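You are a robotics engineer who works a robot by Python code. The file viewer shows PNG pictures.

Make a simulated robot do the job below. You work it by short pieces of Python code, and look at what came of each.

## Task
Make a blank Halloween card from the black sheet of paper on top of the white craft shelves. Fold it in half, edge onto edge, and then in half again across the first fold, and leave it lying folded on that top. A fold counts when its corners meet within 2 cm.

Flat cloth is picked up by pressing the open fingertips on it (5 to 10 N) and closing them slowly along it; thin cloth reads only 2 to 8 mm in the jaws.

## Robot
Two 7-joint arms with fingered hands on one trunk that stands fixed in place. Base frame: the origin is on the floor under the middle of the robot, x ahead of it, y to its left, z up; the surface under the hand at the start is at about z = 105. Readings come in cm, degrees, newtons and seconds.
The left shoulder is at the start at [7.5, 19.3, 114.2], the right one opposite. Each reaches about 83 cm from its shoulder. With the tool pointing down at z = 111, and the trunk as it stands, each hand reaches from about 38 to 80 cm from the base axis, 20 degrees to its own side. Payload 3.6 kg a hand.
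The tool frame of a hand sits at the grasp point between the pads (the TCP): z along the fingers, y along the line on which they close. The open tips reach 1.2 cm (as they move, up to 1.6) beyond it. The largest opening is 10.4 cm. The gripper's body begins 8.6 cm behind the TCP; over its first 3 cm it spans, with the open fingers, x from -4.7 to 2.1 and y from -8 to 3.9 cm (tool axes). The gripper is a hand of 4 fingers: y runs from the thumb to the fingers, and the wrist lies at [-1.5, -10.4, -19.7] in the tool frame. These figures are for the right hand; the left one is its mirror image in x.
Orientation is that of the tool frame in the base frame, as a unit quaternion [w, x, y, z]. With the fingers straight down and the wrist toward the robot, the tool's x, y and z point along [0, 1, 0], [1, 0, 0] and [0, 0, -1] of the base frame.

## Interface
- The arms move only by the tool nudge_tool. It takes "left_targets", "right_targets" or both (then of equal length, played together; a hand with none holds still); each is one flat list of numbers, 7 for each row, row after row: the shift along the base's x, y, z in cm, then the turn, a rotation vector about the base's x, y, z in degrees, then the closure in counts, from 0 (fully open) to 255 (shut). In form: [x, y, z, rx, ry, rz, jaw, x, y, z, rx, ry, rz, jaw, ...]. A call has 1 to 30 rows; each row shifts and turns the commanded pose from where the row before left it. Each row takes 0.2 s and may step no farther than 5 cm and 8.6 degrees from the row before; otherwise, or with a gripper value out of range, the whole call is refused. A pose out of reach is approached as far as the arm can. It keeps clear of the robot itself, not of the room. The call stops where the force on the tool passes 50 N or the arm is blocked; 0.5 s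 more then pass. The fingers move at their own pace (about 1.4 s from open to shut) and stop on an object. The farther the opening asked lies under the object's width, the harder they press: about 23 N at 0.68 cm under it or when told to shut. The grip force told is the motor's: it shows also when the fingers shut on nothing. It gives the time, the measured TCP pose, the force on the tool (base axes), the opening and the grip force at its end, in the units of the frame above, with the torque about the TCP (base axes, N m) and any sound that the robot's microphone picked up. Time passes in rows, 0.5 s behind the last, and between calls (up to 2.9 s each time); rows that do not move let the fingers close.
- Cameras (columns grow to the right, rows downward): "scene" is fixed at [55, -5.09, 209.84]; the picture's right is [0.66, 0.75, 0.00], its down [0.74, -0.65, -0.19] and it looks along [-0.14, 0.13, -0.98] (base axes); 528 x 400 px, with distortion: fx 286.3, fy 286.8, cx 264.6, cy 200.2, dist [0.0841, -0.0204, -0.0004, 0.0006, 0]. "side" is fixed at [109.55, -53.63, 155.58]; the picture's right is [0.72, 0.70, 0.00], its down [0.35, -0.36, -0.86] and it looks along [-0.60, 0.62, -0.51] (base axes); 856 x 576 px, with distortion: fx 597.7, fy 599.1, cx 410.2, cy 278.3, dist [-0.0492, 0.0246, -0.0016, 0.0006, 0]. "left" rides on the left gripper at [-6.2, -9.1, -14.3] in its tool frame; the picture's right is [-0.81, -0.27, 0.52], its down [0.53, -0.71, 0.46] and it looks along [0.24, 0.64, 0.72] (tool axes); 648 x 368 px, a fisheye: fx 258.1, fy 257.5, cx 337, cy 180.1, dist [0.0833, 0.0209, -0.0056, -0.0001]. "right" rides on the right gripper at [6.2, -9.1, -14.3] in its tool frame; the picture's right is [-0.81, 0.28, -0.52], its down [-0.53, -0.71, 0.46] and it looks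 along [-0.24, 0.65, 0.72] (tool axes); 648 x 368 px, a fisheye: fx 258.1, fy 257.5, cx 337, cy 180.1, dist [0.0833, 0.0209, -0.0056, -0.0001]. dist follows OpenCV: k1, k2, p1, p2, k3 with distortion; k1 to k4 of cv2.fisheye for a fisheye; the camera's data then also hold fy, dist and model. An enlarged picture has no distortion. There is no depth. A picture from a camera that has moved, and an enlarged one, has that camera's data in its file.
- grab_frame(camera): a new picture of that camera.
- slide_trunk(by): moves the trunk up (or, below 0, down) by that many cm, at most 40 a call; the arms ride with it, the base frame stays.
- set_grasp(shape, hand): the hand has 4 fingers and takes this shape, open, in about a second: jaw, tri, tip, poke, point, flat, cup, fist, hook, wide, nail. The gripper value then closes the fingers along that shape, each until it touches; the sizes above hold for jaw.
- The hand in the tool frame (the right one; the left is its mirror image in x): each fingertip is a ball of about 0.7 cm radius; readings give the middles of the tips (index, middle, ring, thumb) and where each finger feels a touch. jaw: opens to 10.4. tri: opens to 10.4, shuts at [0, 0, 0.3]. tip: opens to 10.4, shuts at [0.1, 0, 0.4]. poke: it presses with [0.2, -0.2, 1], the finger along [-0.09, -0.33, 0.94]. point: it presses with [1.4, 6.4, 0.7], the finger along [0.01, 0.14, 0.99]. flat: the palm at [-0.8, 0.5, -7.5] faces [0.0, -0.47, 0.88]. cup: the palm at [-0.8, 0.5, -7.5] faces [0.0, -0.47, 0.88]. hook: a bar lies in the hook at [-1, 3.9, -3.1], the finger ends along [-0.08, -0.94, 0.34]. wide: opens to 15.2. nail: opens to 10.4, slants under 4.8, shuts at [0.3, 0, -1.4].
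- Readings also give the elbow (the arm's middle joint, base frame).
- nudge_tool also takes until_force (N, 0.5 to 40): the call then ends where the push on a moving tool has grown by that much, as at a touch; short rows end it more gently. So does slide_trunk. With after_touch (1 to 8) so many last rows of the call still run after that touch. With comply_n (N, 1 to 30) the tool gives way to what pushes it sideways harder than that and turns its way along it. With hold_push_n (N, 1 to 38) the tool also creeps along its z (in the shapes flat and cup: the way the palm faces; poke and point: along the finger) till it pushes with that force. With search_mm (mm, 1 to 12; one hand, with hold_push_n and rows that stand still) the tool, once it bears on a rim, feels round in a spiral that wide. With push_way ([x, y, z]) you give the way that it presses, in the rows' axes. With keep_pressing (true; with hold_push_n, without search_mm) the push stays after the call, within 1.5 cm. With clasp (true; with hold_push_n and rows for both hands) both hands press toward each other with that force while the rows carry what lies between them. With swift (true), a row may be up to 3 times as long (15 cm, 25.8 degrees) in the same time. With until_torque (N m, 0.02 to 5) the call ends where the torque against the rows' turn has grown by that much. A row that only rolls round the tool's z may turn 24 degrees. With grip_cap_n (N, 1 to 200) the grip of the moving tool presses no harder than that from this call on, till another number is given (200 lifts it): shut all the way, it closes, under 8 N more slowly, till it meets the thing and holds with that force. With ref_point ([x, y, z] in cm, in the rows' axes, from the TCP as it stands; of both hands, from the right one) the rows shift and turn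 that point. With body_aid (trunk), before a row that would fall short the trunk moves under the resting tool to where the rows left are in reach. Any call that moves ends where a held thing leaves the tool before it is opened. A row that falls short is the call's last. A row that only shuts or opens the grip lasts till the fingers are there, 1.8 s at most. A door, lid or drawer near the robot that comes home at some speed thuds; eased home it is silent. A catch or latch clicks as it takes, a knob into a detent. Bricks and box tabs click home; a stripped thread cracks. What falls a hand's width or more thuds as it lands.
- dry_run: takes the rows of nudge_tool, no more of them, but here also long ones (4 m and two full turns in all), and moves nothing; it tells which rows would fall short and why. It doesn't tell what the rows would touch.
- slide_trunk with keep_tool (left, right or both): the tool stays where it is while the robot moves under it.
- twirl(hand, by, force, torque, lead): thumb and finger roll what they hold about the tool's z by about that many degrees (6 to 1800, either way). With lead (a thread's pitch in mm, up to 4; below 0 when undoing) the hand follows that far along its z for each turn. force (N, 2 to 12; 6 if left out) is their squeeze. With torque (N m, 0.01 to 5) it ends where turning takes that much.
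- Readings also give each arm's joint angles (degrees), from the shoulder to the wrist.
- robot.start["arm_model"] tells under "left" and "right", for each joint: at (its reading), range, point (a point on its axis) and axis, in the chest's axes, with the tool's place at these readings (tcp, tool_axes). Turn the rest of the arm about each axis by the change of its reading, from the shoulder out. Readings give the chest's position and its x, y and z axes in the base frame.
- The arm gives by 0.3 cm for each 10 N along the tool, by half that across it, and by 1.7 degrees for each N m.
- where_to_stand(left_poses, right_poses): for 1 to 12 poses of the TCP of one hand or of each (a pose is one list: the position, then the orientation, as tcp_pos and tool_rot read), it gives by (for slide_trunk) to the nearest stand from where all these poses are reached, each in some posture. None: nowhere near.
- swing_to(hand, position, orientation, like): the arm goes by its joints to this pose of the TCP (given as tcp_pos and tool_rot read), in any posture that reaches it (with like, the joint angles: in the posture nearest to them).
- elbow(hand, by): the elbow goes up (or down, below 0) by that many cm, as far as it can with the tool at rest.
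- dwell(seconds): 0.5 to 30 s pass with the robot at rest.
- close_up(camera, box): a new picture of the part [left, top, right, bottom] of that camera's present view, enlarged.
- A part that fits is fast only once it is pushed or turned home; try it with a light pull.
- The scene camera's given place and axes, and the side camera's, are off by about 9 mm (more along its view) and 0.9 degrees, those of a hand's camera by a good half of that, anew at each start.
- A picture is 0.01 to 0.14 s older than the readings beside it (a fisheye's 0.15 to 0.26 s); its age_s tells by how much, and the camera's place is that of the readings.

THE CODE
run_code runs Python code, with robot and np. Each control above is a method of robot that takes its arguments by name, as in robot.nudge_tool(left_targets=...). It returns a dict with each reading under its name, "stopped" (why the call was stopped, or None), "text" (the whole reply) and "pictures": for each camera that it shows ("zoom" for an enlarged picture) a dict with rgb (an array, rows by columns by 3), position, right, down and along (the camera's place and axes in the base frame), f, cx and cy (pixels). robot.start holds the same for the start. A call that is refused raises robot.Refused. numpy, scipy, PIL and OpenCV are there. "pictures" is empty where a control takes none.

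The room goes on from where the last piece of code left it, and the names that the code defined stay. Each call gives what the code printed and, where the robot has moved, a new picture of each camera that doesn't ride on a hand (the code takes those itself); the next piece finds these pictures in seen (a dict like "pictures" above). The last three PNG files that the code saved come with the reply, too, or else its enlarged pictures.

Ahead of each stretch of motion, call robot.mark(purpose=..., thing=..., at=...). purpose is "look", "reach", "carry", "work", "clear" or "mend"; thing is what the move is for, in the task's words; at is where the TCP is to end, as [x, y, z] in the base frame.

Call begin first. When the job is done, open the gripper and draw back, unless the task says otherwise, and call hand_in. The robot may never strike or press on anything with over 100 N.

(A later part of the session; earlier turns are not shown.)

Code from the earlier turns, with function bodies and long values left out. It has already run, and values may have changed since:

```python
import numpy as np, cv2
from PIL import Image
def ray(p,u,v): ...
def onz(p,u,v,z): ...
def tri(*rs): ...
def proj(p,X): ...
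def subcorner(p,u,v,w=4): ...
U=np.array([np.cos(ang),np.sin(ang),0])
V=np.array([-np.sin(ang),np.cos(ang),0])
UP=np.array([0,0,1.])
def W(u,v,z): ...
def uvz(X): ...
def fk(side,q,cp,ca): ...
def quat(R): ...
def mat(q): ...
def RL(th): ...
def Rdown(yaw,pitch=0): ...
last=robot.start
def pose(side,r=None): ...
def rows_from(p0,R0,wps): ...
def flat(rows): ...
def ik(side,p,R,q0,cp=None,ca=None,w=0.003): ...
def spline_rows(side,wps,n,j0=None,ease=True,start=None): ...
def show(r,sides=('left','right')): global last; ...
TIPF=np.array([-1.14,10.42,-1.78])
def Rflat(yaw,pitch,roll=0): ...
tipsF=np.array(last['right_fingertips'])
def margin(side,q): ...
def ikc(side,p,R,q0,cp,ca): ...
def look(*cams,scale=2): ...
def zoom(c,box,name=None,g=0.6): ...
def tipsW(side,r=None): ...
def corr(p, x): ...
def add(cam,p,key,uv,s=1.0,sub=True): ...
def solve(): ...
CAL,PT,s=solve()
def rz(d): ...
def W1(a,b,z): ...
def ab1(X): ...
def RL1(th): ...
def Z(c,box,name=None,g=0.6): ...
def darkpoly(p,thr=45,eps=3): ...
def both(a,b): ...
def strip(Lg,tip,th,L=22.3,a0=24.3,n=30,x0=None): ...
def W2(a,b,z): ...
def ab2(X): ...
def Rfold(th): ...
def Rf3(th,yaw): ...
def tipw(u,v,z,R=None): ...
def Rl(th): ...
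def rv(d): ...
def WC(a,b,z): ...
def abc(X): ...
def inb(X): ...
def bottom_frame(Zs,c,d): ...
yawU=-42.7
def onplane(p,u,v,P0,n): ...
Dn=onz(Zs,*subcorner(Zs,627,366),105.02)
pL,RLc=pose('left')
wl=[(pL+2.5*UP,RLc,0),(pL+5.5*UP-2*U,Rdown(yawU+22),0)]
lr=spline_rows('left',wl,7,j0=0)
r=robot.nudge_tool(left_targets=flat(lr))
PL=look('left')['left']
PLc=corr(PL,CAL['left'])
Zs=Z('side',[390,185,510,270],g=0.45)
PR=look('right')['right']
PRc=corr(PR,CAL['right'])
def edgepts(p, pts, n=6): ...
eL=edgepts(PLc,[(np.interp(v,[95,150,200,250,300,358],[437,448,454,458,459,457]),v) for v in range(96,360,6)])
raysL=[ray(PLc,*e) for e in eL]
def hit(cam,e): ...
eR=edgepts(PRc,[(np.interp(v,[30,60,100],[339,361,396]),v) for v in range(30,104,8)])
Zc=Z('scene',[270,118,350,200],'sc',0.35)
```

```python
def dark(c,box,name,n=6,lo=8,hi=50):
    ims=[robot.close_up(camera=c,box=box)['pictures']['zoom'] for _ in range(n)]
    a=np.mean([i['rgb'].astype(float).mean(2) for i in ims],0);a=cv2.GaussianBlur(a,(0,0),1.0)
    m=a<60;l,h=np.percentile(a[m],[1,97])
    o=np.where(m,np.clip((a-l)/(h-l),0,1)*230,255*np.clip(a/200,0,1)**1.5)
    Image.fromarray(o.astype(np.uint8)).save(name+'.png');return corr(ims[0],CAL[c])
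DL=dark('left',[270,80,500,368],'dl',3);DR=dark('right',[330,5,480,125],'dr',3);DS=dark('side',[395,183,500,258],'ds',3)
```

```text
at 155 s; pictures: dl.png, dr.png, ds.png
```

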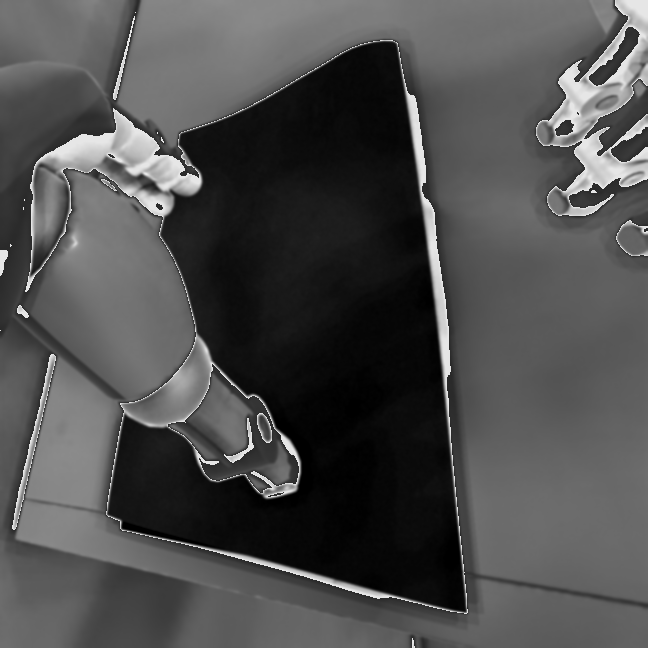

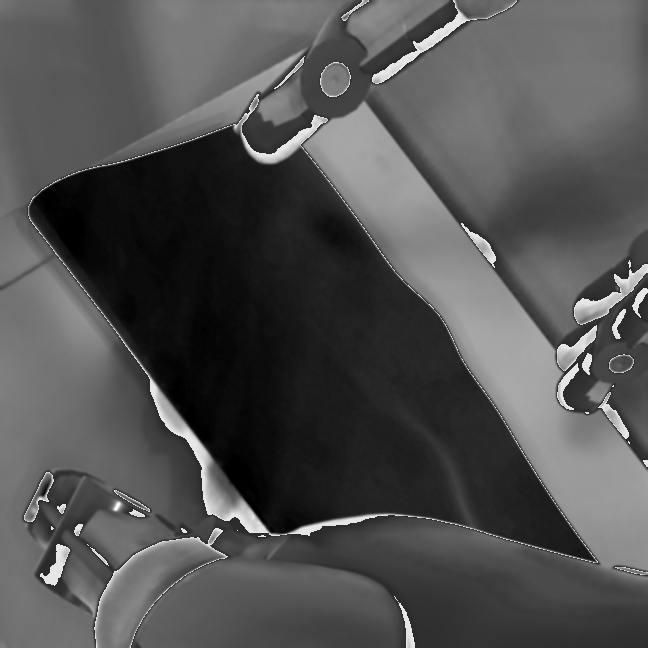

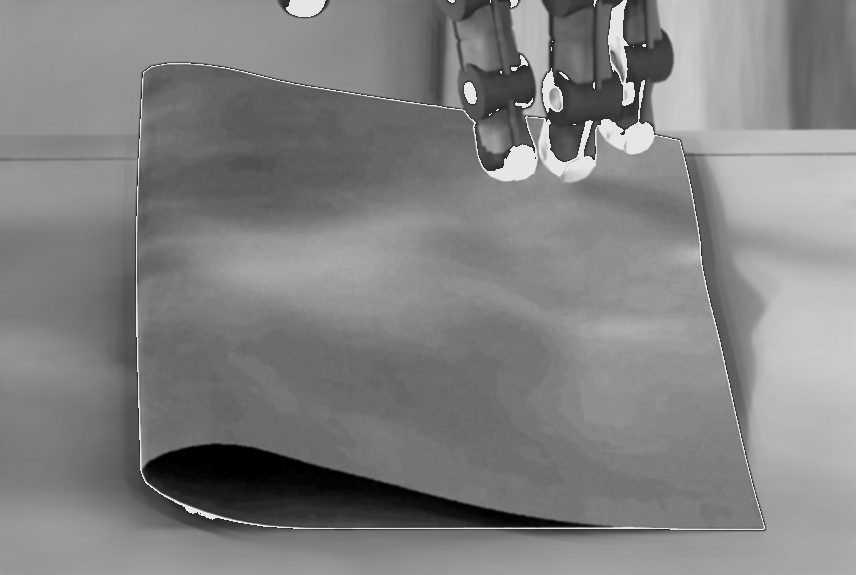

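```python
Dn=onz(Zs,708,452,105.02);Cn=onz(DL,107,515,105.05);print(uvz(Dn),uvz(Cn),np.linalg.norm(Cn-Dn),uvz(onz(Zc,358,368,105.02)))
Vc=(Cn-Dn);Vc[2]=0;Vc/=np.linalg.norm(Vc);Uc=np.cross(Vc,UP);Mc=Dn+11.45*Vc-15.3*Uc;Mc[2]=0
print('crease middle',uvz(Mc),'dir',np.degrees(np.arctan2(-Vc@V,-Vc@U)))
yawL=np.degrees(np.arctan2(-Vc[1],-Vc[0]))
IDX=np.array([-0.62,0.41,0.4])
RP=Rflat(yawL,-6,3)
print(abc(WC(0,0,0)+(np.array([[-0.62,0.41,0.4],[0.97,0.15,0.24],[2.81,0.41,0.01],[-0.02,-0.3,0.21]])-IDX)@RP.T))
pL,RLc=pose('left');pR,RR=pose('right')
wl=[(WC(2.0,1.8,110.3)-Rflat(yawL+6,-3,1)@IDX,Rflat(yawL+6,-3,1),255),(WC(0.55,1.5,108.6)-RP@IDX,RP,255)]
lr=spline_rows('left',wl,12,j0=0)
RC=Rflat(58,17,0)
wr=[(WC(-2.2,-4.0,108.8)-RC@TIPF,RC,0),(WC(0.5,-4.6,108.6)-RC@TIPF,RC,0)]
rr=spline_rows('right',wr,12)
d=robot.dry_run(left_targets=flat(lr+[[0,0,-2.9,0,0,0,255]]+[[0]*6+[255]]*2),right_targets=flat(rr+[[0]*7,[0,0,-2.9,0,0,0,0],list(-6.6*Vc)+[0,0,0,0]]));print(d['text'])
```

```text
[ 19.82  19.2  105.02] [ -2.89  21.05 105.05] 22.78550932830624 [ 19.78  19.26 105.02]
crease middle [7.16 4.88 0.  ] dir -4.663975974863357
[[0.   0.   0.  ]
 [1.58 0.28 0.21]
 [3.41 0.04 0.57]
 [0.59 0.73 0.15]]
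every row is in reach
left fingertips at the last pose, as now bent (base frame): [[37.7, 21.9, 106.4], [38.9, 23.0, 106.4], [40.2, 24.1, 106.8], [30.2, 31.0, 105.4]]
right fingertips at the last pose, as now bent (base frame): [[40.4, 17.4, 106.6], [42.7, 16.7, 105.7], [44.1, 15.0, 106.5], [36.1, 16.1, 109.9]]
at 157 s; pictures: scene, side
```

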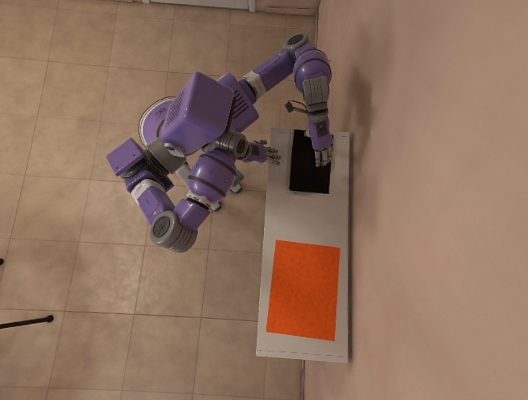

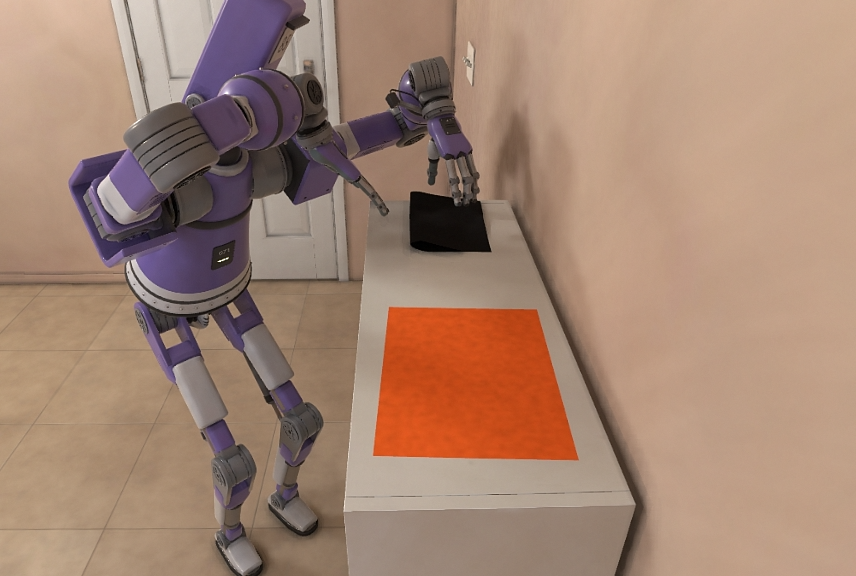

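```python
robot.mark(purpose='mend',thing='folded black sheet: sharpen the first crease',at=[float(x) for x in WC(0.45,1.5,105.7)-RP@IDX])
r=robot.nudge_tool(left_targets=flat(lr),right_targets=flat(rr));show(r)
r=robot.nudge_tool(left_targets=flat([list(-0.02*Uc-0.45*UP)+[0,0,0,255]]*5+[[0,0,-0.15,0,0,0,255]]*9),until_force=5);show(r,['left'])
r=robot.nudge_tool(left_targets=flat([[0]*6+[255]]*4),hold_push_n=20,push_way=[0,0,-1],keep_pressing=True);show(r,['left'])
print(abc(tipsW('left')),abc(tipsW('right')))
PL=look('left')['left'];PLc=corr(PL,CAL['left']);Zs=Z('side',[390,185,510,270],g=0.45);Zc=Z('scene',[270,118,350,200],'sc',0.45)
```

```text
t 161.2 stopped None
left tcp uvz [  5.17   5.96 109.09] F [0.1, -0.6, -0.2] T [0.03, -0.03, 0.01] gap 0.0 grip 11.7 q [-0.7, 80.2, 69.1, 134.6, 113.5, -79.5, -5.3] elbow [-30.77   5.46 111.41]
   tips [[5.51, 5.29, 108.66], [5.45, 7.02, 108.81], [5.66, 8.75, 109.3], [4.81, 6.14, 108.85]]
right tcp uvz [ 12.5   -5.61 109.91] F [0.1, 0.1, 0.4] T [0.0, 0.02, 0.02] gap 0.0 grip 0.1 q [148.1, 6.4, -81.1, 107.2, -74.3, 78.3, -133.2] elbow [ 37.36 -27.67 129.3 ]
   tips [[9.45, 4.1, 109.56], [11.54, 5.14, 108.66], [13.78, 4.83, 109.37], [7.24, 0.22, 112.76]]
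  | left joints allow a turn about the tool's z of: [180.0, -20.0]
  | right joints allow a turn about the tool's z of: [20.0, -40.0]
  | chest position: [5.77, -0.05, 115.12]
t 164.1 stopped stopped in row 12 (left hand): the force on the tool changed by as much as was asked; the commanded pose now lies on the row's line, as far along as the tool got
left tcp uvz [  5.2    5.96 106.29] F [0.9, 0.6, 0.1] T [0.01, -0.02, 0.0] gap 0.0 grip 12.0 q [-5.4, 76.9, 68.8, 137.2, 110.2, -76.8, -7.2] elbow [-31.79   4.02 109.92]
   tips [[5.5, 5.49, 105.89], [5.34, 7.11, 106.03], [5.47, 8.77, 106.36], [4.84, 6.14, 106.05]]
  | left joints allow a turn about the tool's z of: [190.0, -10.0]
  | chest position: [5.68, -0.1, 115.02]
  | stopped in row 12 (left hand): the force on the tool changed by as much as was asked; the commanded pose now lies on the row's line, as far along as the tool got
t 165.2 stopped None
left tcp uvz [  5.19   5.99 106.2 ] F [-2.8, 1.7, 19.6] T [0.07, 0.13, -0.01] gap 0.0 grip 11.9 q [-5.4, 76.5, 68.7, 137.3, 109.9, -76.6, -7.5] elbow [-31.43   4.23 109.41]
   tips [[5.5, 5.52, 105.8], [5.44, 7.14, 105.94], [5.46, 8.81, 106.27], [4.83, 6.17, 105.96]]
  | left_mean force: [-2.65, 1.83, 14.89]
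  | left_still pressing with: 20
  | left_touch: [-, -, -, [-0.02, -0.41, 0.63]]
  | right_mean force: [0.2, -0.04, 0.15]
  | left joints allow a turn about the tool's z of: [190.0, -10.0]
  | chest position: [5.72, 0.0, 114.96]
[[  0.51   1.71 105.8 ]
 [  2.11   1.9  105.94]
 [  3.78   2.01 106.27]
 [  1.1    2.42 105.96]] [[ -0.73  -2.39 109.61]
 [  0.47  -4.39 108.71]
 [  0.34  -6.64 109.43]
 [ -4.79  -0.49 112.81]]
at 165 s; pictures: scene, side, left.png, side_z.png, sc.png
```

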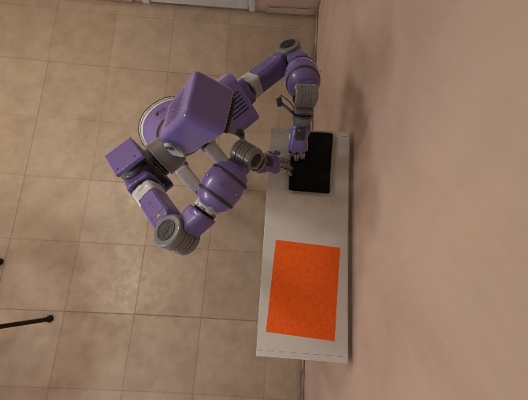

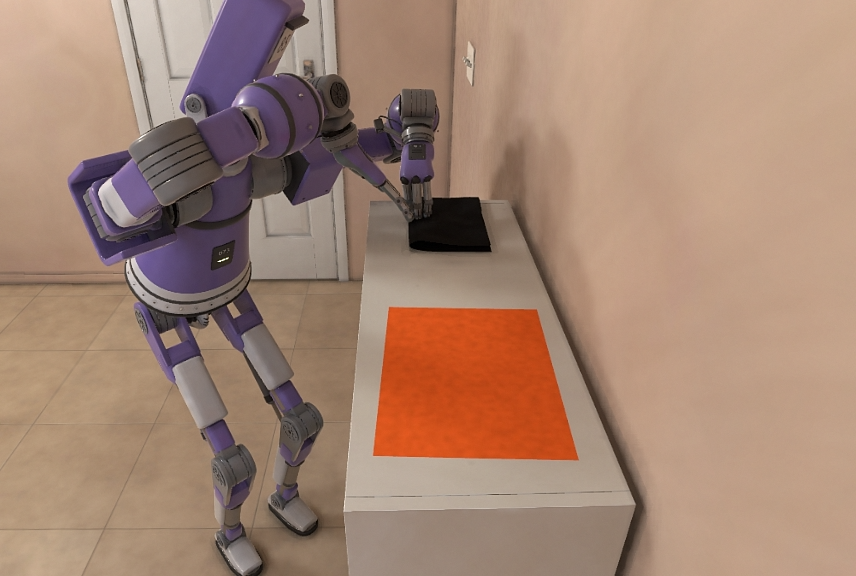

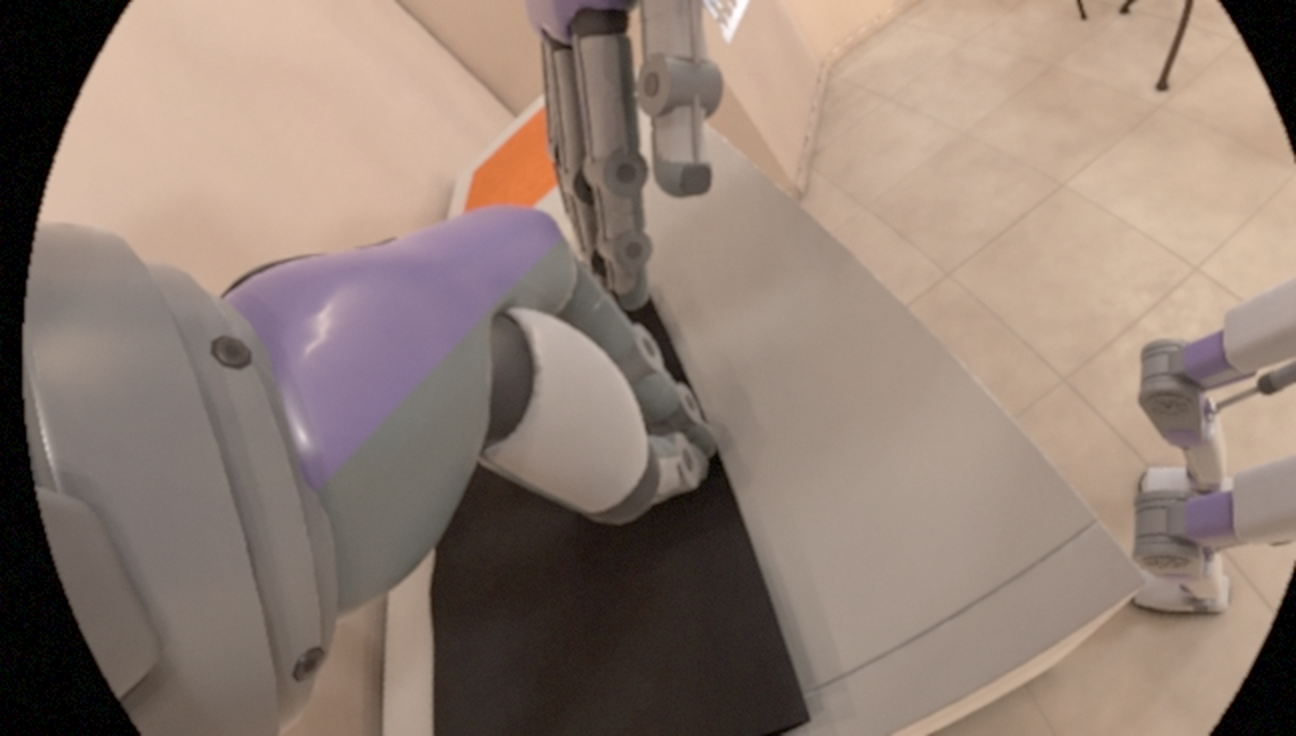

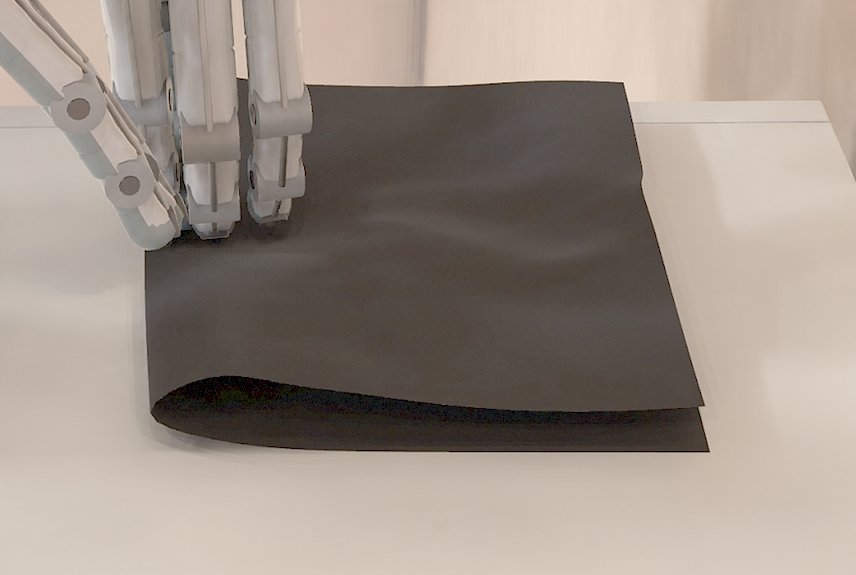

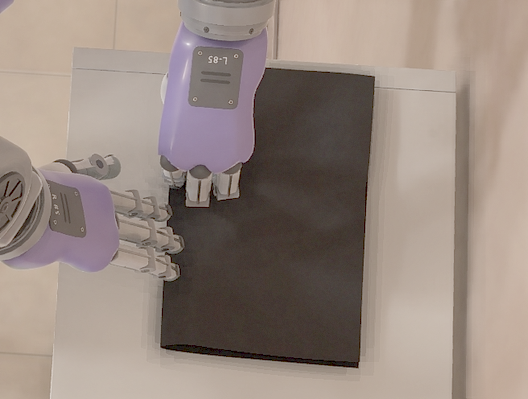

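```python
print([abc(onz(Zs,u,v,z)).round(2).tolist() for u,v,z in [(145,255,105.2),(146,300,105.4),(150,413,106.0),(709,452,105.02)]], abc(onz(PLc,718/2,457/2,105.1)))
rows=[list(-0.45*UP)+[0,0,0,0]]*4+[list(-0.07*Uc-0.25*UP)+[0,0,0,0]]*3+[[0,0,-0.15,0,0,0,0]]*7
r=robot.nudge_tool(right_targets=flat(rows),until_force=5);show(r,['right'])
print(abc(tipsW('right')))
Zs=Z('side',[392,210,442,256],g=0.5);print(proj(Zs,tipsW('right')),proj(Zs,[WC(0,b,105.05) for b in (-4.4,-6,-11.45)]))
```

```text
[[-0.09, 0.38, 105.2], [0.0, -3.09, 105.4], [0.27, -11.34, 106.0], [15.33, -11.45, 105.02]] [ -0.12   2.55 105.1 ]
t 168.7 stopped stopped in row 14 (right hand): the force on the tool changed by as much as was asked; the commanded pose now lies on the row's line, as far along as the tool got
right tcp uvz [ 12.66  -5.89 106.73] F [1.0, 0.8, 0.6] T [0.13, -0.11, -0.05] gap 0.0 grip 0.1 q [145.5, 6.8, -83.8, 111.3, -78.9, 75.3, -130.1] elbow [ 37.64 -27.27 127.7 ]
   tips [[9.62, 3.84, 106.51], [11.54, 4.85, 105.73], [13.95, 4.56, 106.35], [7.4, -0.1, 109.66]]
  | left_still pressing with: 20
  | left_touch: [-, -, -, [-0.15, -0.39, 0.71]]
  | right joints allow a turn about the tool's z of: [40.0, -40.0]
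  | chest position: [5.7, 0.0, 114.95]
  | stopped in row 14 (right hand): the force on the tool changed by as much as was asked; the commanded pose now lies on the row's line, as far along as the tool got
[[ -0.84  -2.54 106.51]
 [  0.32  -4.37 105.73]
 [  0.24  -6.79 106.35]
 [ -4.94  -0.64 109.66]]
[[265.91 161.22]
 [338.94 259.16]
 [330.29 292.07]
 [  4.28 -77.08]] [[317.8  299.38]
 [315.76 345.72]
 [308.41 512.4 ]]
at 169 s; pictures: scene, side, side_z.png
```

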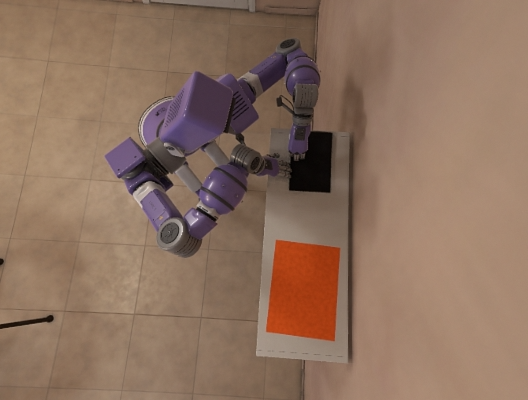

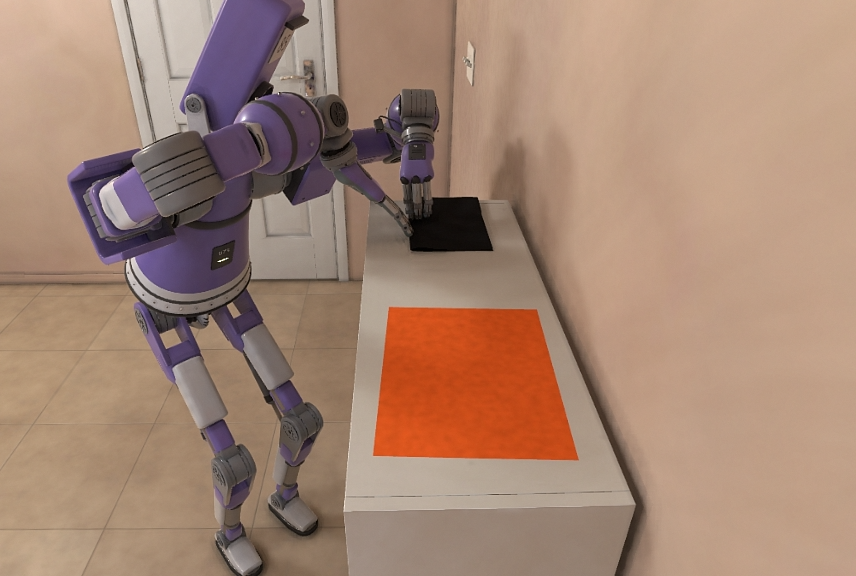

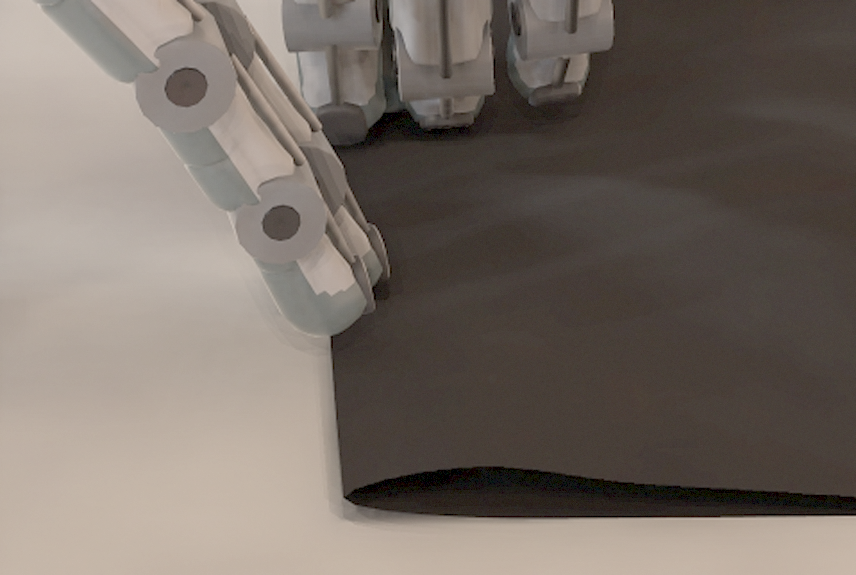

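```python
dirr=-Vc+0.06*Uc
ss=[0.2,0.35]+[0.45]*13+[0.35,0.2]
rows=[[0]*7]*3+[list(s*dirr)+[0,0,0,0] for s in ss]
robot.mark(purpose='mend',thing='folded black sheet: sharpen the first crease',at=[float(x) for x in pose('right')[0]+sum(ss)*dirr])
r=robot.nudge_tool(right_targets=flat(rows),hold_push_n=13,push_way=[0,0,-1]);show(r)
print(abc(tipsW('right')))
Zs=Z('side',[392,215,442,261],g=0.5);Zc=Z('scene',[270,118,350,200],'sc',0.45);PL=look('left')['left']
```

```text
t 173.2 stopped None
left tcp uvz [  5.22   5.99 106.19] F [0.4, -0.1, 19.1] T [-0.06, 0.02, -0.01] gap 0.0 grip 11.8 q [-5.4, 76.4, 68.5, 137.3, 109.7, -76.2, -7.6] elbow [-31.43   4.23 109.41]
   tips [[5.53, 5.52, 105.79], [5.47, 7.14, 105.93], [5.49, 8.81, 106.26], [5.02, 6.04, 106.09]]
right tcp uvz [ 18.96  -5.95 106.08] F [-3.0, 3.4, 11.9] T [1.12, -0.72, 0.53] gap 0.0 grip 0.1 q [141.2, 17.0, -84.5, 113.2, -81.2, 74.6, -139.9] elbow [ 42.15 -30.88 125.24]
   tips [[15.71, 3.71, 106.22], [17.66, 4.83, 105.44], [20.02, 4.53, 106.05], [13.6, -0.38, 109.25]]
  | left_still pressing with: 20
  | left_touch: [-, -, -, [-0.06, -0.33, 0.61]]
  | right_touch: [-, [-0.88, 10.7, -1.63], -, -]
  | right joints allow a turn about the tool's z of: [130.0, -30.0]
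  | chest position: [5.53, -0.04, 115.03]
[[ -0.47  -8.62 106.22]
 [  0.81 -10.47 105.44]
 [  0.7  -12.85 106.05]
 [ -4.72  -6.85 109.25]]
at 173 s; pictures: scene, side, side_z.png, sc.png, left.png
```

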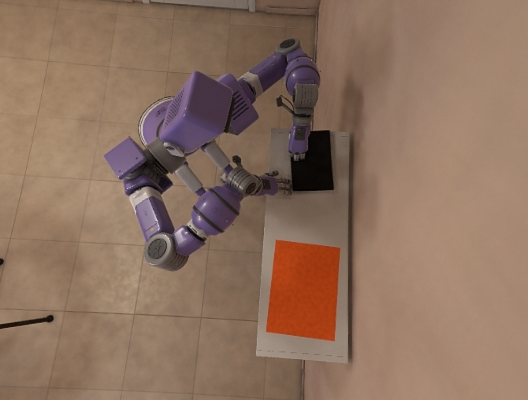

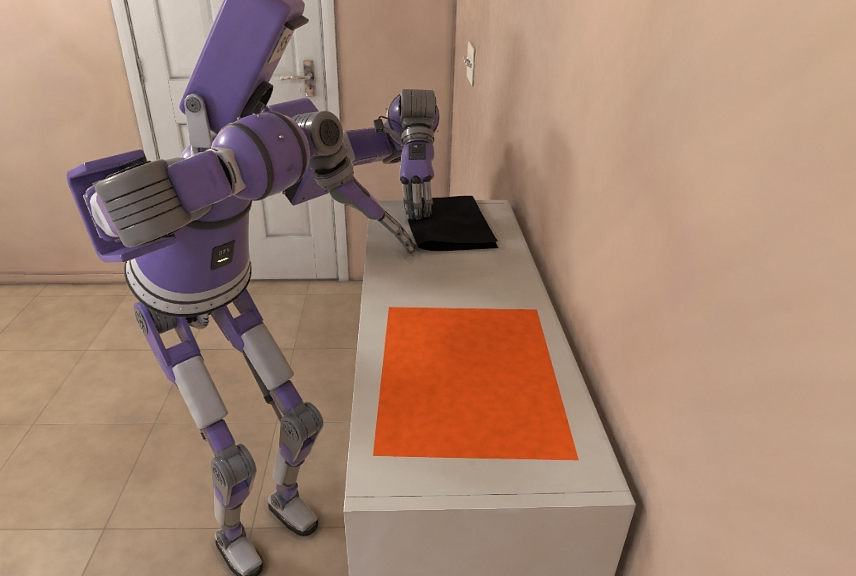

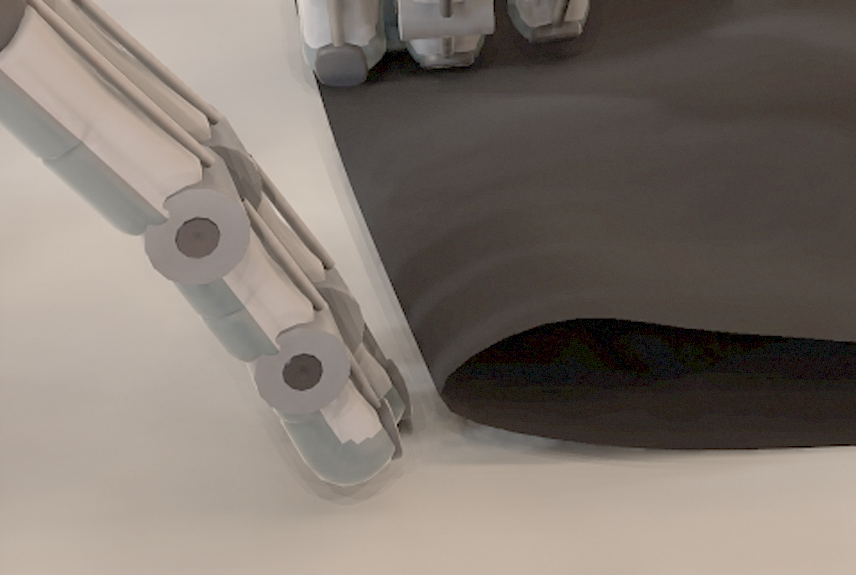

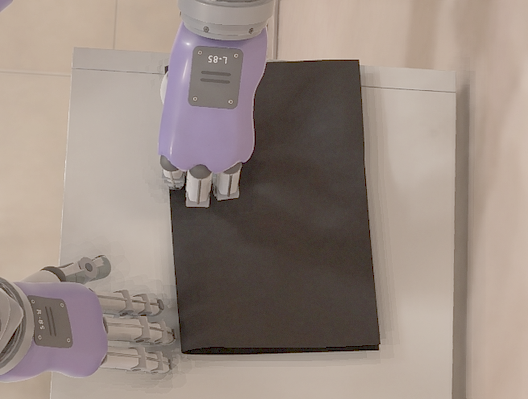

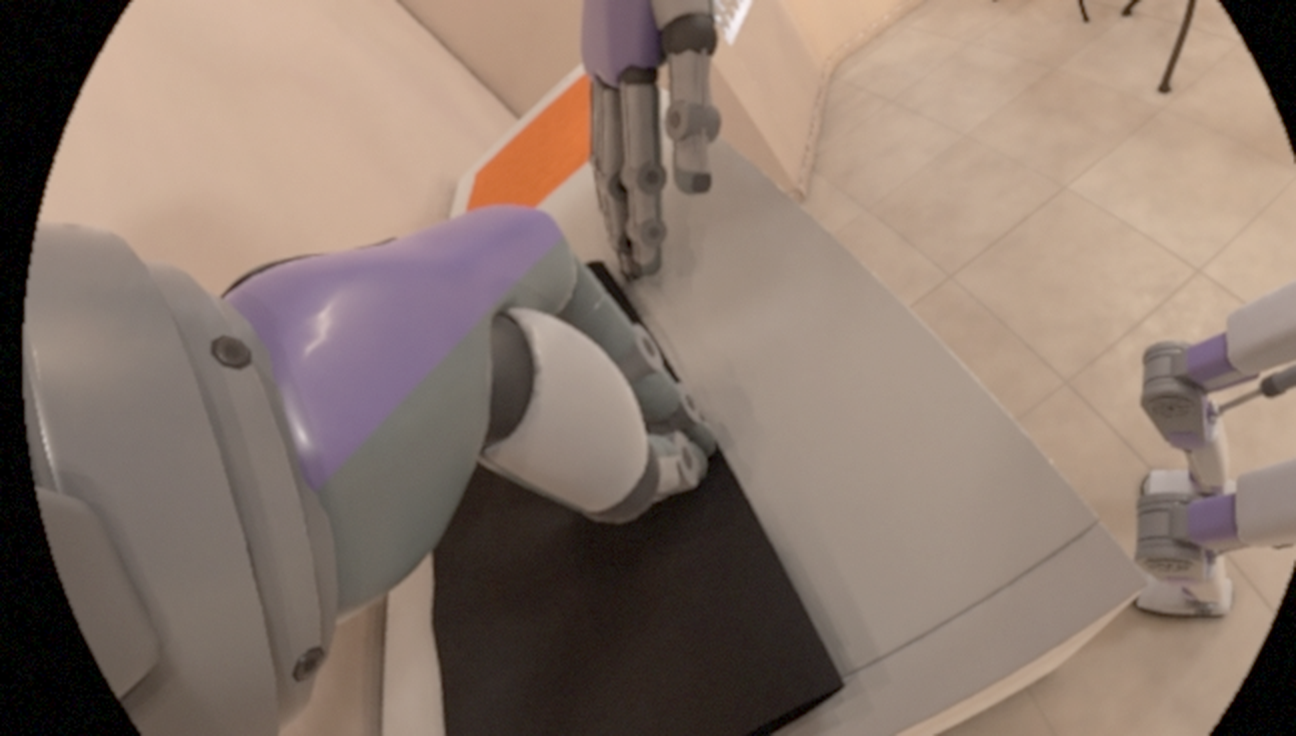

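```python
Dn=onz(Zc,380,350,105.02);PLc=corr(PL,CAL['left'])
e0=onz(PLc,716/2,457/2,105.1);e1=onz(Zs,441,392,106.0);e2=onz(Zc,182,352,106.0)
print(uvz(Dn),uvz(e0),uvz(e1),uvz(e2),uvz(onz(Zc,359,60,106.5)))
# crease line: from the pinned edge point, 15.3 cm from corner D
from scipy.optimize import brentq
def fr(a):
    vc=-(rz(a)@U);return vc,np.cross(vc,UP)
aa=brentq(lambda a:(Dn-e0)@fr(a)[1]-15.4,-10,15);Vc,Uc=fr(aa);Mc=Dn+11.45*Vc-15.3*Uc;Mc[2]=0
print(aa,uvz(Mc),abc(e1),abc(e2))
RD=Rflat(66,8,12)
tp=np.array(last['right_fingertips']);print(abc(WC(0,0,0)+(tipsF-TIPF)@RD.T))
pR,RR=pose('right')
wr=[(pR+1.0*UP,RR,0),(WC(0.0,-9.2,108.3)-Rflat(62,12,6)@TIPF,Rflat(62,12,6),0),(WC(0.9,-8.4,108.0)-RD@TIPF,RD,0)]
rr=spline_rows('right',wr,10)
print(robot.dry_run(right_targets=flat(rr+[[0,0,-2.5,0,0,0,0]]))['text'])
```

```text
[ 18.35  20.94 105.02] [  4.64   4.95 105.1 ] [ 18.7    5.87 106.  ] [ 19.11   5.92 106.  ] [ -4.25  19.35 106.5 ]
2.376494550854275 [7.55 5.17 0.  ] [  0.23 -11.17 106.  ] [  0.27 -11.58 106.  ]
[[-1.55  1.74  1.07]
 [ 0.    0.    0.  ]
 [-0.3  -2.27  0.04]
 [-6.14  3.56  4.48]]
every row is in reach
right fingertips at the last pose, as now bent (base frame): [[40.5, 19.7, 105.7], [42.6, 19.5, 104.5], [44.3, 17.8, 104.5], [36.9, 17.3, 109.1]]
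at 173 s; pictures: scene, side
```

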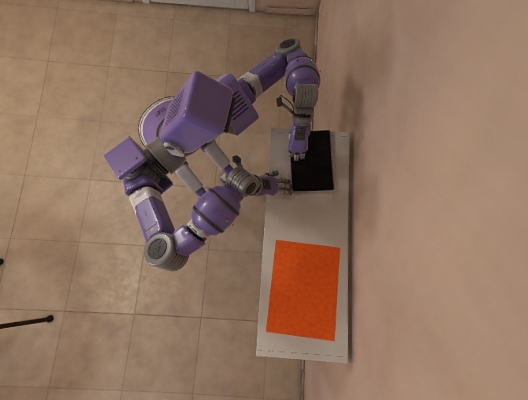

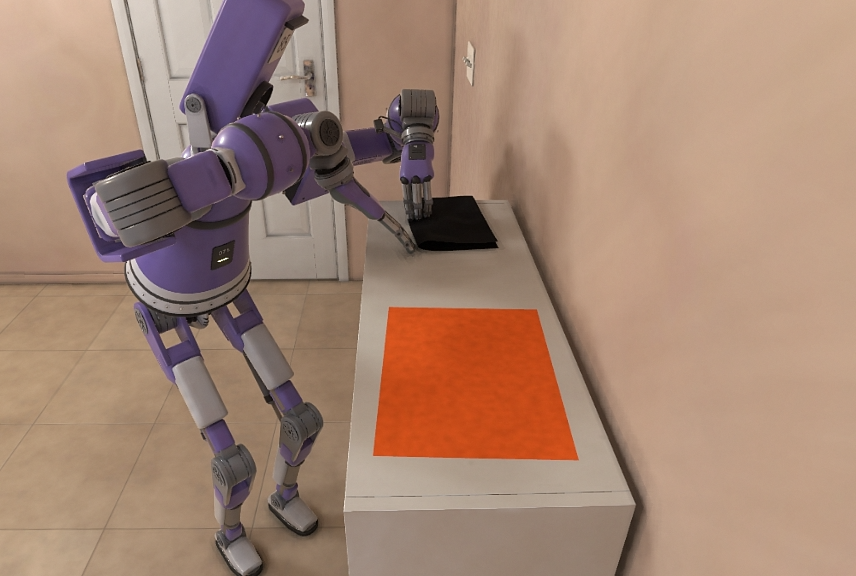

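```python
def cmd_pose(side):
    # the commanded pose, from where a dry run of no shift puts the fingertips
    j=0 if last[side+'_finger_gap']>5 or last[side+'_shape']=='flat' else 255
    d=robot.dry_run(**{side+'_targets':[0,0,0,0,0,0,j]})
    T=np.array([v for k,v in d.items() if k.startswith(side+' fingertips')][0])
    p,R=pose(side);off=(T-tipsW(side)).mean(0)
    return p+off,R
RD=Rflat(70,8,12)
pC,RR=cmd_pose('right');print(pC-pose('right')[0])
wr=[(pC+1.8*UP,RR,0),(WC(0.0,-9.2,108.4)-Rflat(64,12,6)@TIPF,Rflat(64,12,6),0),(WC(0.9,-8.4,108.0)-RD@TIPF,RD,0)]
rr=spline_rows('right',wr,10,start=(pC,RR))
d=robot.dry_run(right_targets=flat(rr+[[0,0,-2.5,0,0,0,0]]));print(d['text'])
if d['text'].startswith('every row'):
    robot.mark(purpose='mend',thing='folded black sheet: press the first crease',at=[float(x) for x in WC(0.6,-8.4,105.7)-RD@TIPF])
    r=robot.nudge_tool(right_targets=flat(rr));show(r,['right']);t=abc(tipsW('right'));print(t)
    da=0.55-(t[1,0]+t[2,0])/2
    r=robot.nudge_tool(right_targets=flat([list(da/4*Uc-0.4*UP)+[0,0,0,0]]*4+[[0,0,-0.15,0,0,0,0]]*10),until_force=5);show(r,['right'])
    r=robot.nudge_tool(right_targets=flat([[0]*7]*12),hold_push_n=26,push_way=[0,0,-1]);show(r,['right']);print(abc(tipsW('right')))
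    Zs=Z('side',[400,220,450,260],g=0.45)
```

```text
[ 0.46 -0.42 -1.17]
every row is in reach
right fingertips at the last pose, as now bent (base frame): [[40.0, 20.0, 106.8], [42.1, 19.9, 105.6], [43.9, 18.3, 105.7], [36.6, 17.3, 110.2]]
t 176.4 stopped None
right tcp uvz [ 18.75  -3.9  108.37] F [0.4, -0.1, -0.2] T [-0.01, -0.06, 0.0] gap 0.0 grip 0.0 q [133.6, 17.4, -77.6, 102.7, -71.7, 74.2, -157.4] elbow [ 42.95 -30.32 121.75]
   tips [[14.11, 5.13, 109.32], [15.75, 6.19, 107.76], [18.1, 6.62, 108.23], [13.38, 0.83, 112.68]]
  | left_still pressing with: 20
  | left_touch: [-, -, -, [-0.1, -0.31, 0.69]]
  | right joints allow a turn about the tool's z of: [140.0, -10.0]
  | chest position: [5.68, -0.05, 114.93]
[[ -0.32  -6.56 109.32]
 [  0.67  -8.24 107.76]
 [  1.01 -10.6  108.23]
 [ -4.58  -5.65 112.68]]
t 180.2 stopped stopped in row 14 (right hand): the force on the tool changed by as much as was asked; the commanded pose now lies on the row's line, as far along as the tool got
right tcp uvz [ 18.71  -4.02 105.58] F [0.0, 0.6, 5.5] T [0.44, -0.25, -0.04] gap 0.0 grip 0.0 q [131.2, 19.2, -80.1, 106.9, -75.5, 69.9, -156.0] elbow [ 43.8  -31.21 120.41]
   tips [[14.14, 5.01, 106.75], [15.78, 6.5, 105.71], [18.19, 6.58, 105.53], [13.4, 0.65, 110.03]]
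  | left_still pressing with: 20
  | left_touch: [-, -, -, [-0.08, -0.35, 0.62]]
  | right joints allow a turn about the tool's z of: [150.0, -10.0]
  | chest position: [5.67, -0.09, 115.09]
  | stopped in row 14 (right hand): the force on the tool changed by as much as was asked; the commanded pose now lies on the row's line, as far along as the tool got
t 183.2 stopped None
right tcp uvz [ 18.6   -3.75 104.73] F [-1.3, -3.1, 26.7] T [2.48, -1.44, -0.08] gap 0.0 grip 0.1 q [128.9, 21.4, -80.1, 110.2, -79.6, 65.7, -155.7] elbow [ 44.62 -32.12 118.97]
   tips [[14.02, 5.14, 106.68], [15.55, 6.77, 105.67], [18.12, 6.77, 105.55], [13.35, 0.54, 109.62]]
  | left_mean force: [-0.77, 2.56, 19.17]
  | left_still pressing with: 20
  | left_touch: [-, -, -, [-0.03, -0.3, 0.61]]
  | right_mean force: [-1.01, -4.26, 20.23]
  | right_touch: [-, -, [-3.4, 9.78, -1.87], -]
  | right joints allow a turn about the tool's z of: [150.0, -10.0]
  | chest position: [5.59, -0.11, 115.14]
[[ -0.3   -6.47 106.68]
 [  1.26  -8.06 105.67]
 [  1.16 -10.63 105.55]
 [ -4.88  -5.61 109.62]]
at 183 s; pictures: scene, side, side_z.png
```

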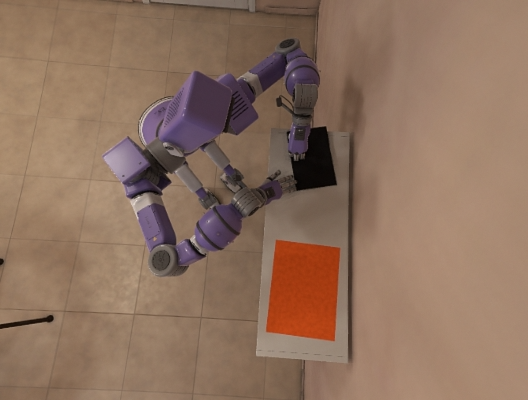

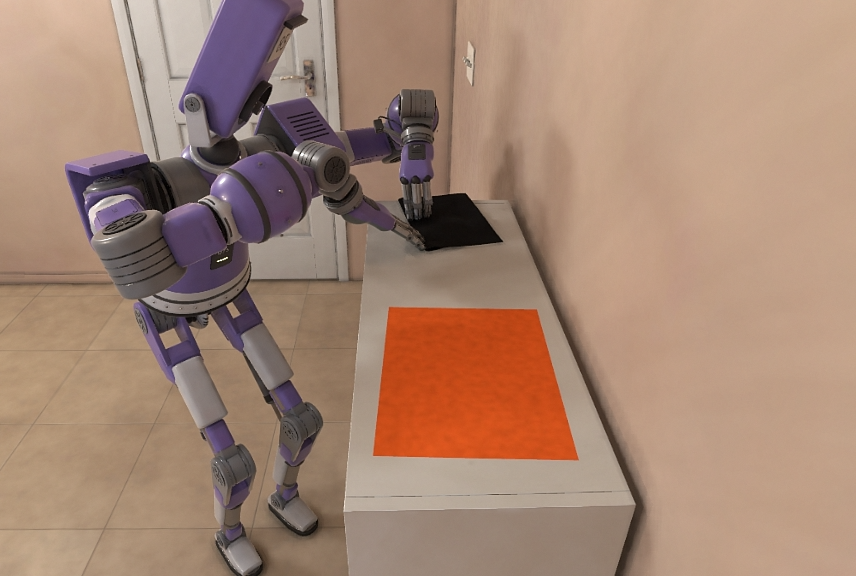

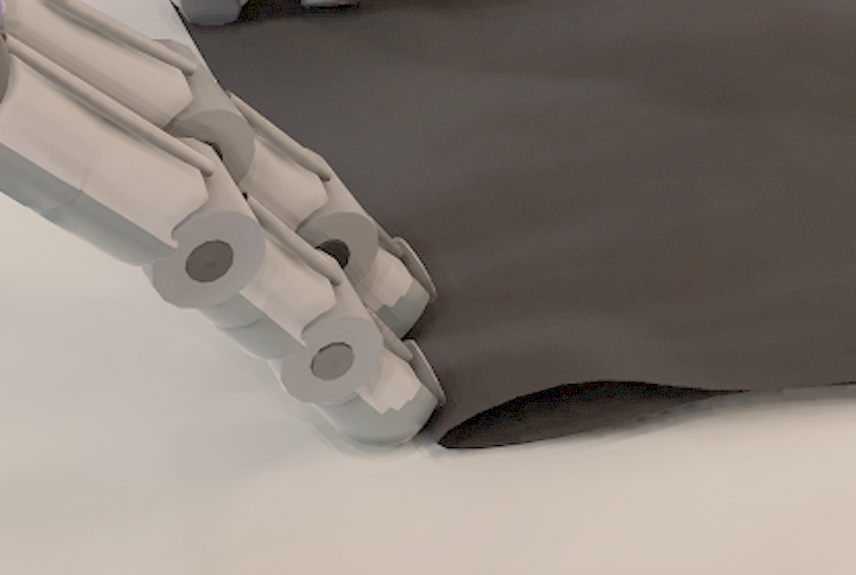

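```python
Zs=Z('side',[390,185,520,270],g=0.45);Zc=Z('scene',[270,118,350,200],'sc',0.45);PL=look('left')['left'];PLc=corr(PL,CAL['left'])
```

```text
at 183 s; pictures: side_z.png, sc.png, left.png
```

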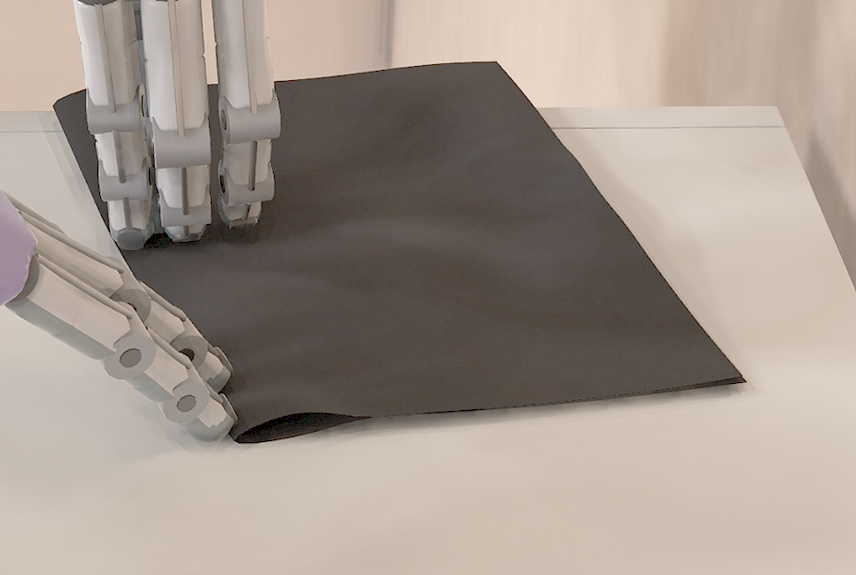

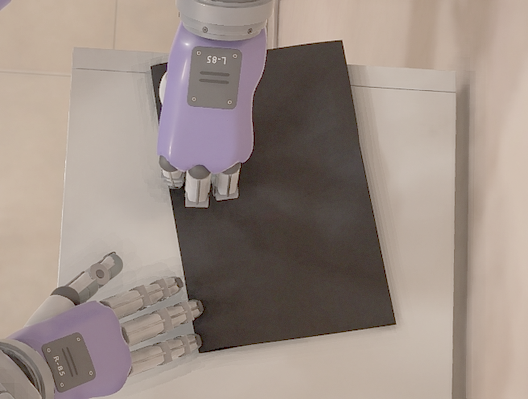

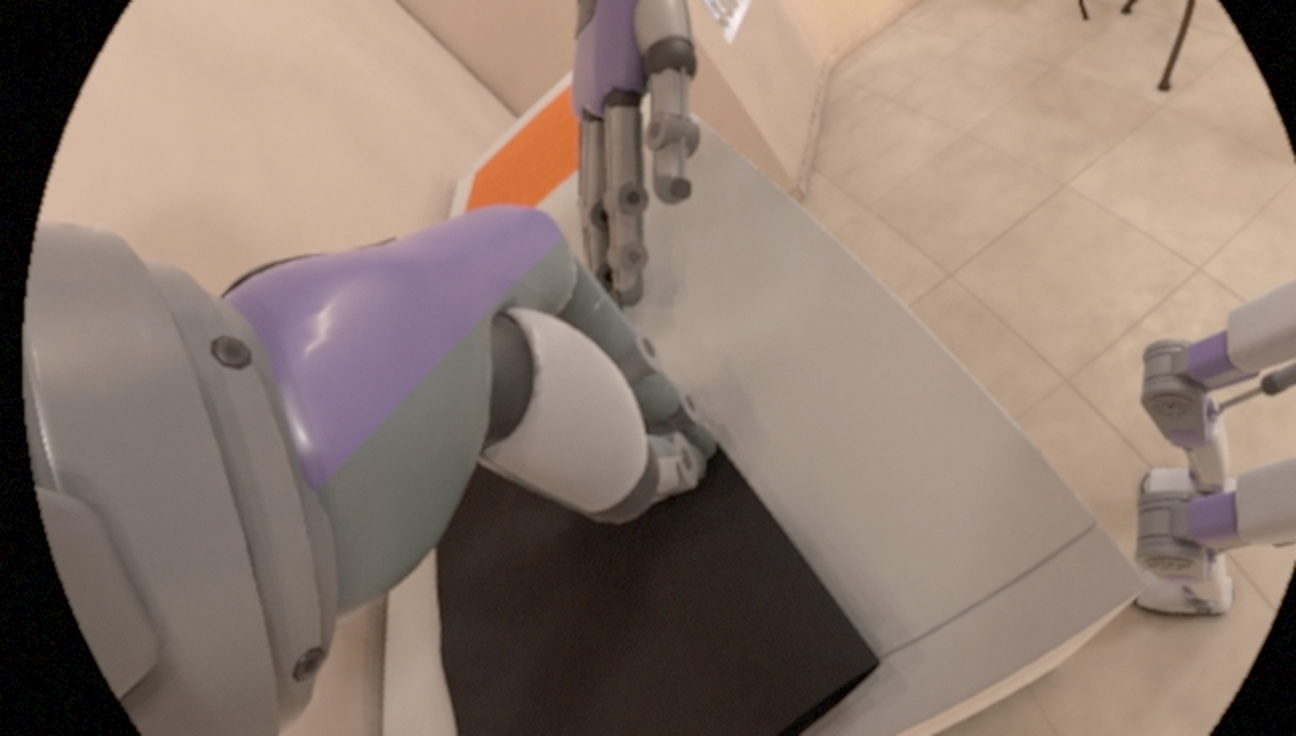

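```python
rows=[[0,0,s,0,0,0,0] for s in (0.6,0.8,1.0,1.2,1.0,0.6)]
robot.mark(purpose='clear',thing='folded black sheet',at=[float(x) for x in pose('right')[0]+3.5*UP])
r=robot.nudge_tool(right_targets=flat(rows));show(r)
Zs2=Z('side',[400,220,450,260],'s2',g=0.45);Zs=Z('side',[390,185,520,270],g=0.45);Zc=Z('scene',[270,118,350,200],'sc',0.45)
```

```text
t 184.9 stopped None
left tcp uvz [  5.15   6.13 106.16] F [-3.3, 0.9, 19.6] T [0.01, 0.07, -0.03] gap 0.0 grip 12.0 q [-5.5, 76.4, 68.4, 137.3, 109.8, -76.4, -7.7] elbow [-31.79   4.09 109.83]
   tips [[5.37, 5.56, 105.73], [5.39, 7.28, 105.9], [5.42, 8.94, 106.24], [4.94, 6.18, 106.06]]
right tcp uvz [ 18.81  -4.09 108.62] F [0.5, 1.0, 0.0] T [-0.01, -0.01, 0.0] gap 0.0 grip 0.0 q [133.3, 17.6, -77.2, 103.2, -71.8, 74.7, -157.1] elbow [ 43.25 -30.65 121.8 ]
   tips [[14.18, 4.94, 109.52], [15.91, 6.01, 107.97], [18.26, 6.41, 108.39], [13.44, 0.66, 112.91]]
  | left_still pressing with: 20
  | left_touch: [-, -, -, [-0.17, -0.3, 0.64]]
  | right joints allow a turn about the tool's z of: [140.0, -10.0]
  | chest position: [5.59, 0.06, 115.05]
at 185 s; pictures: scene, side, s2.png, side_z.png, sc.png
```

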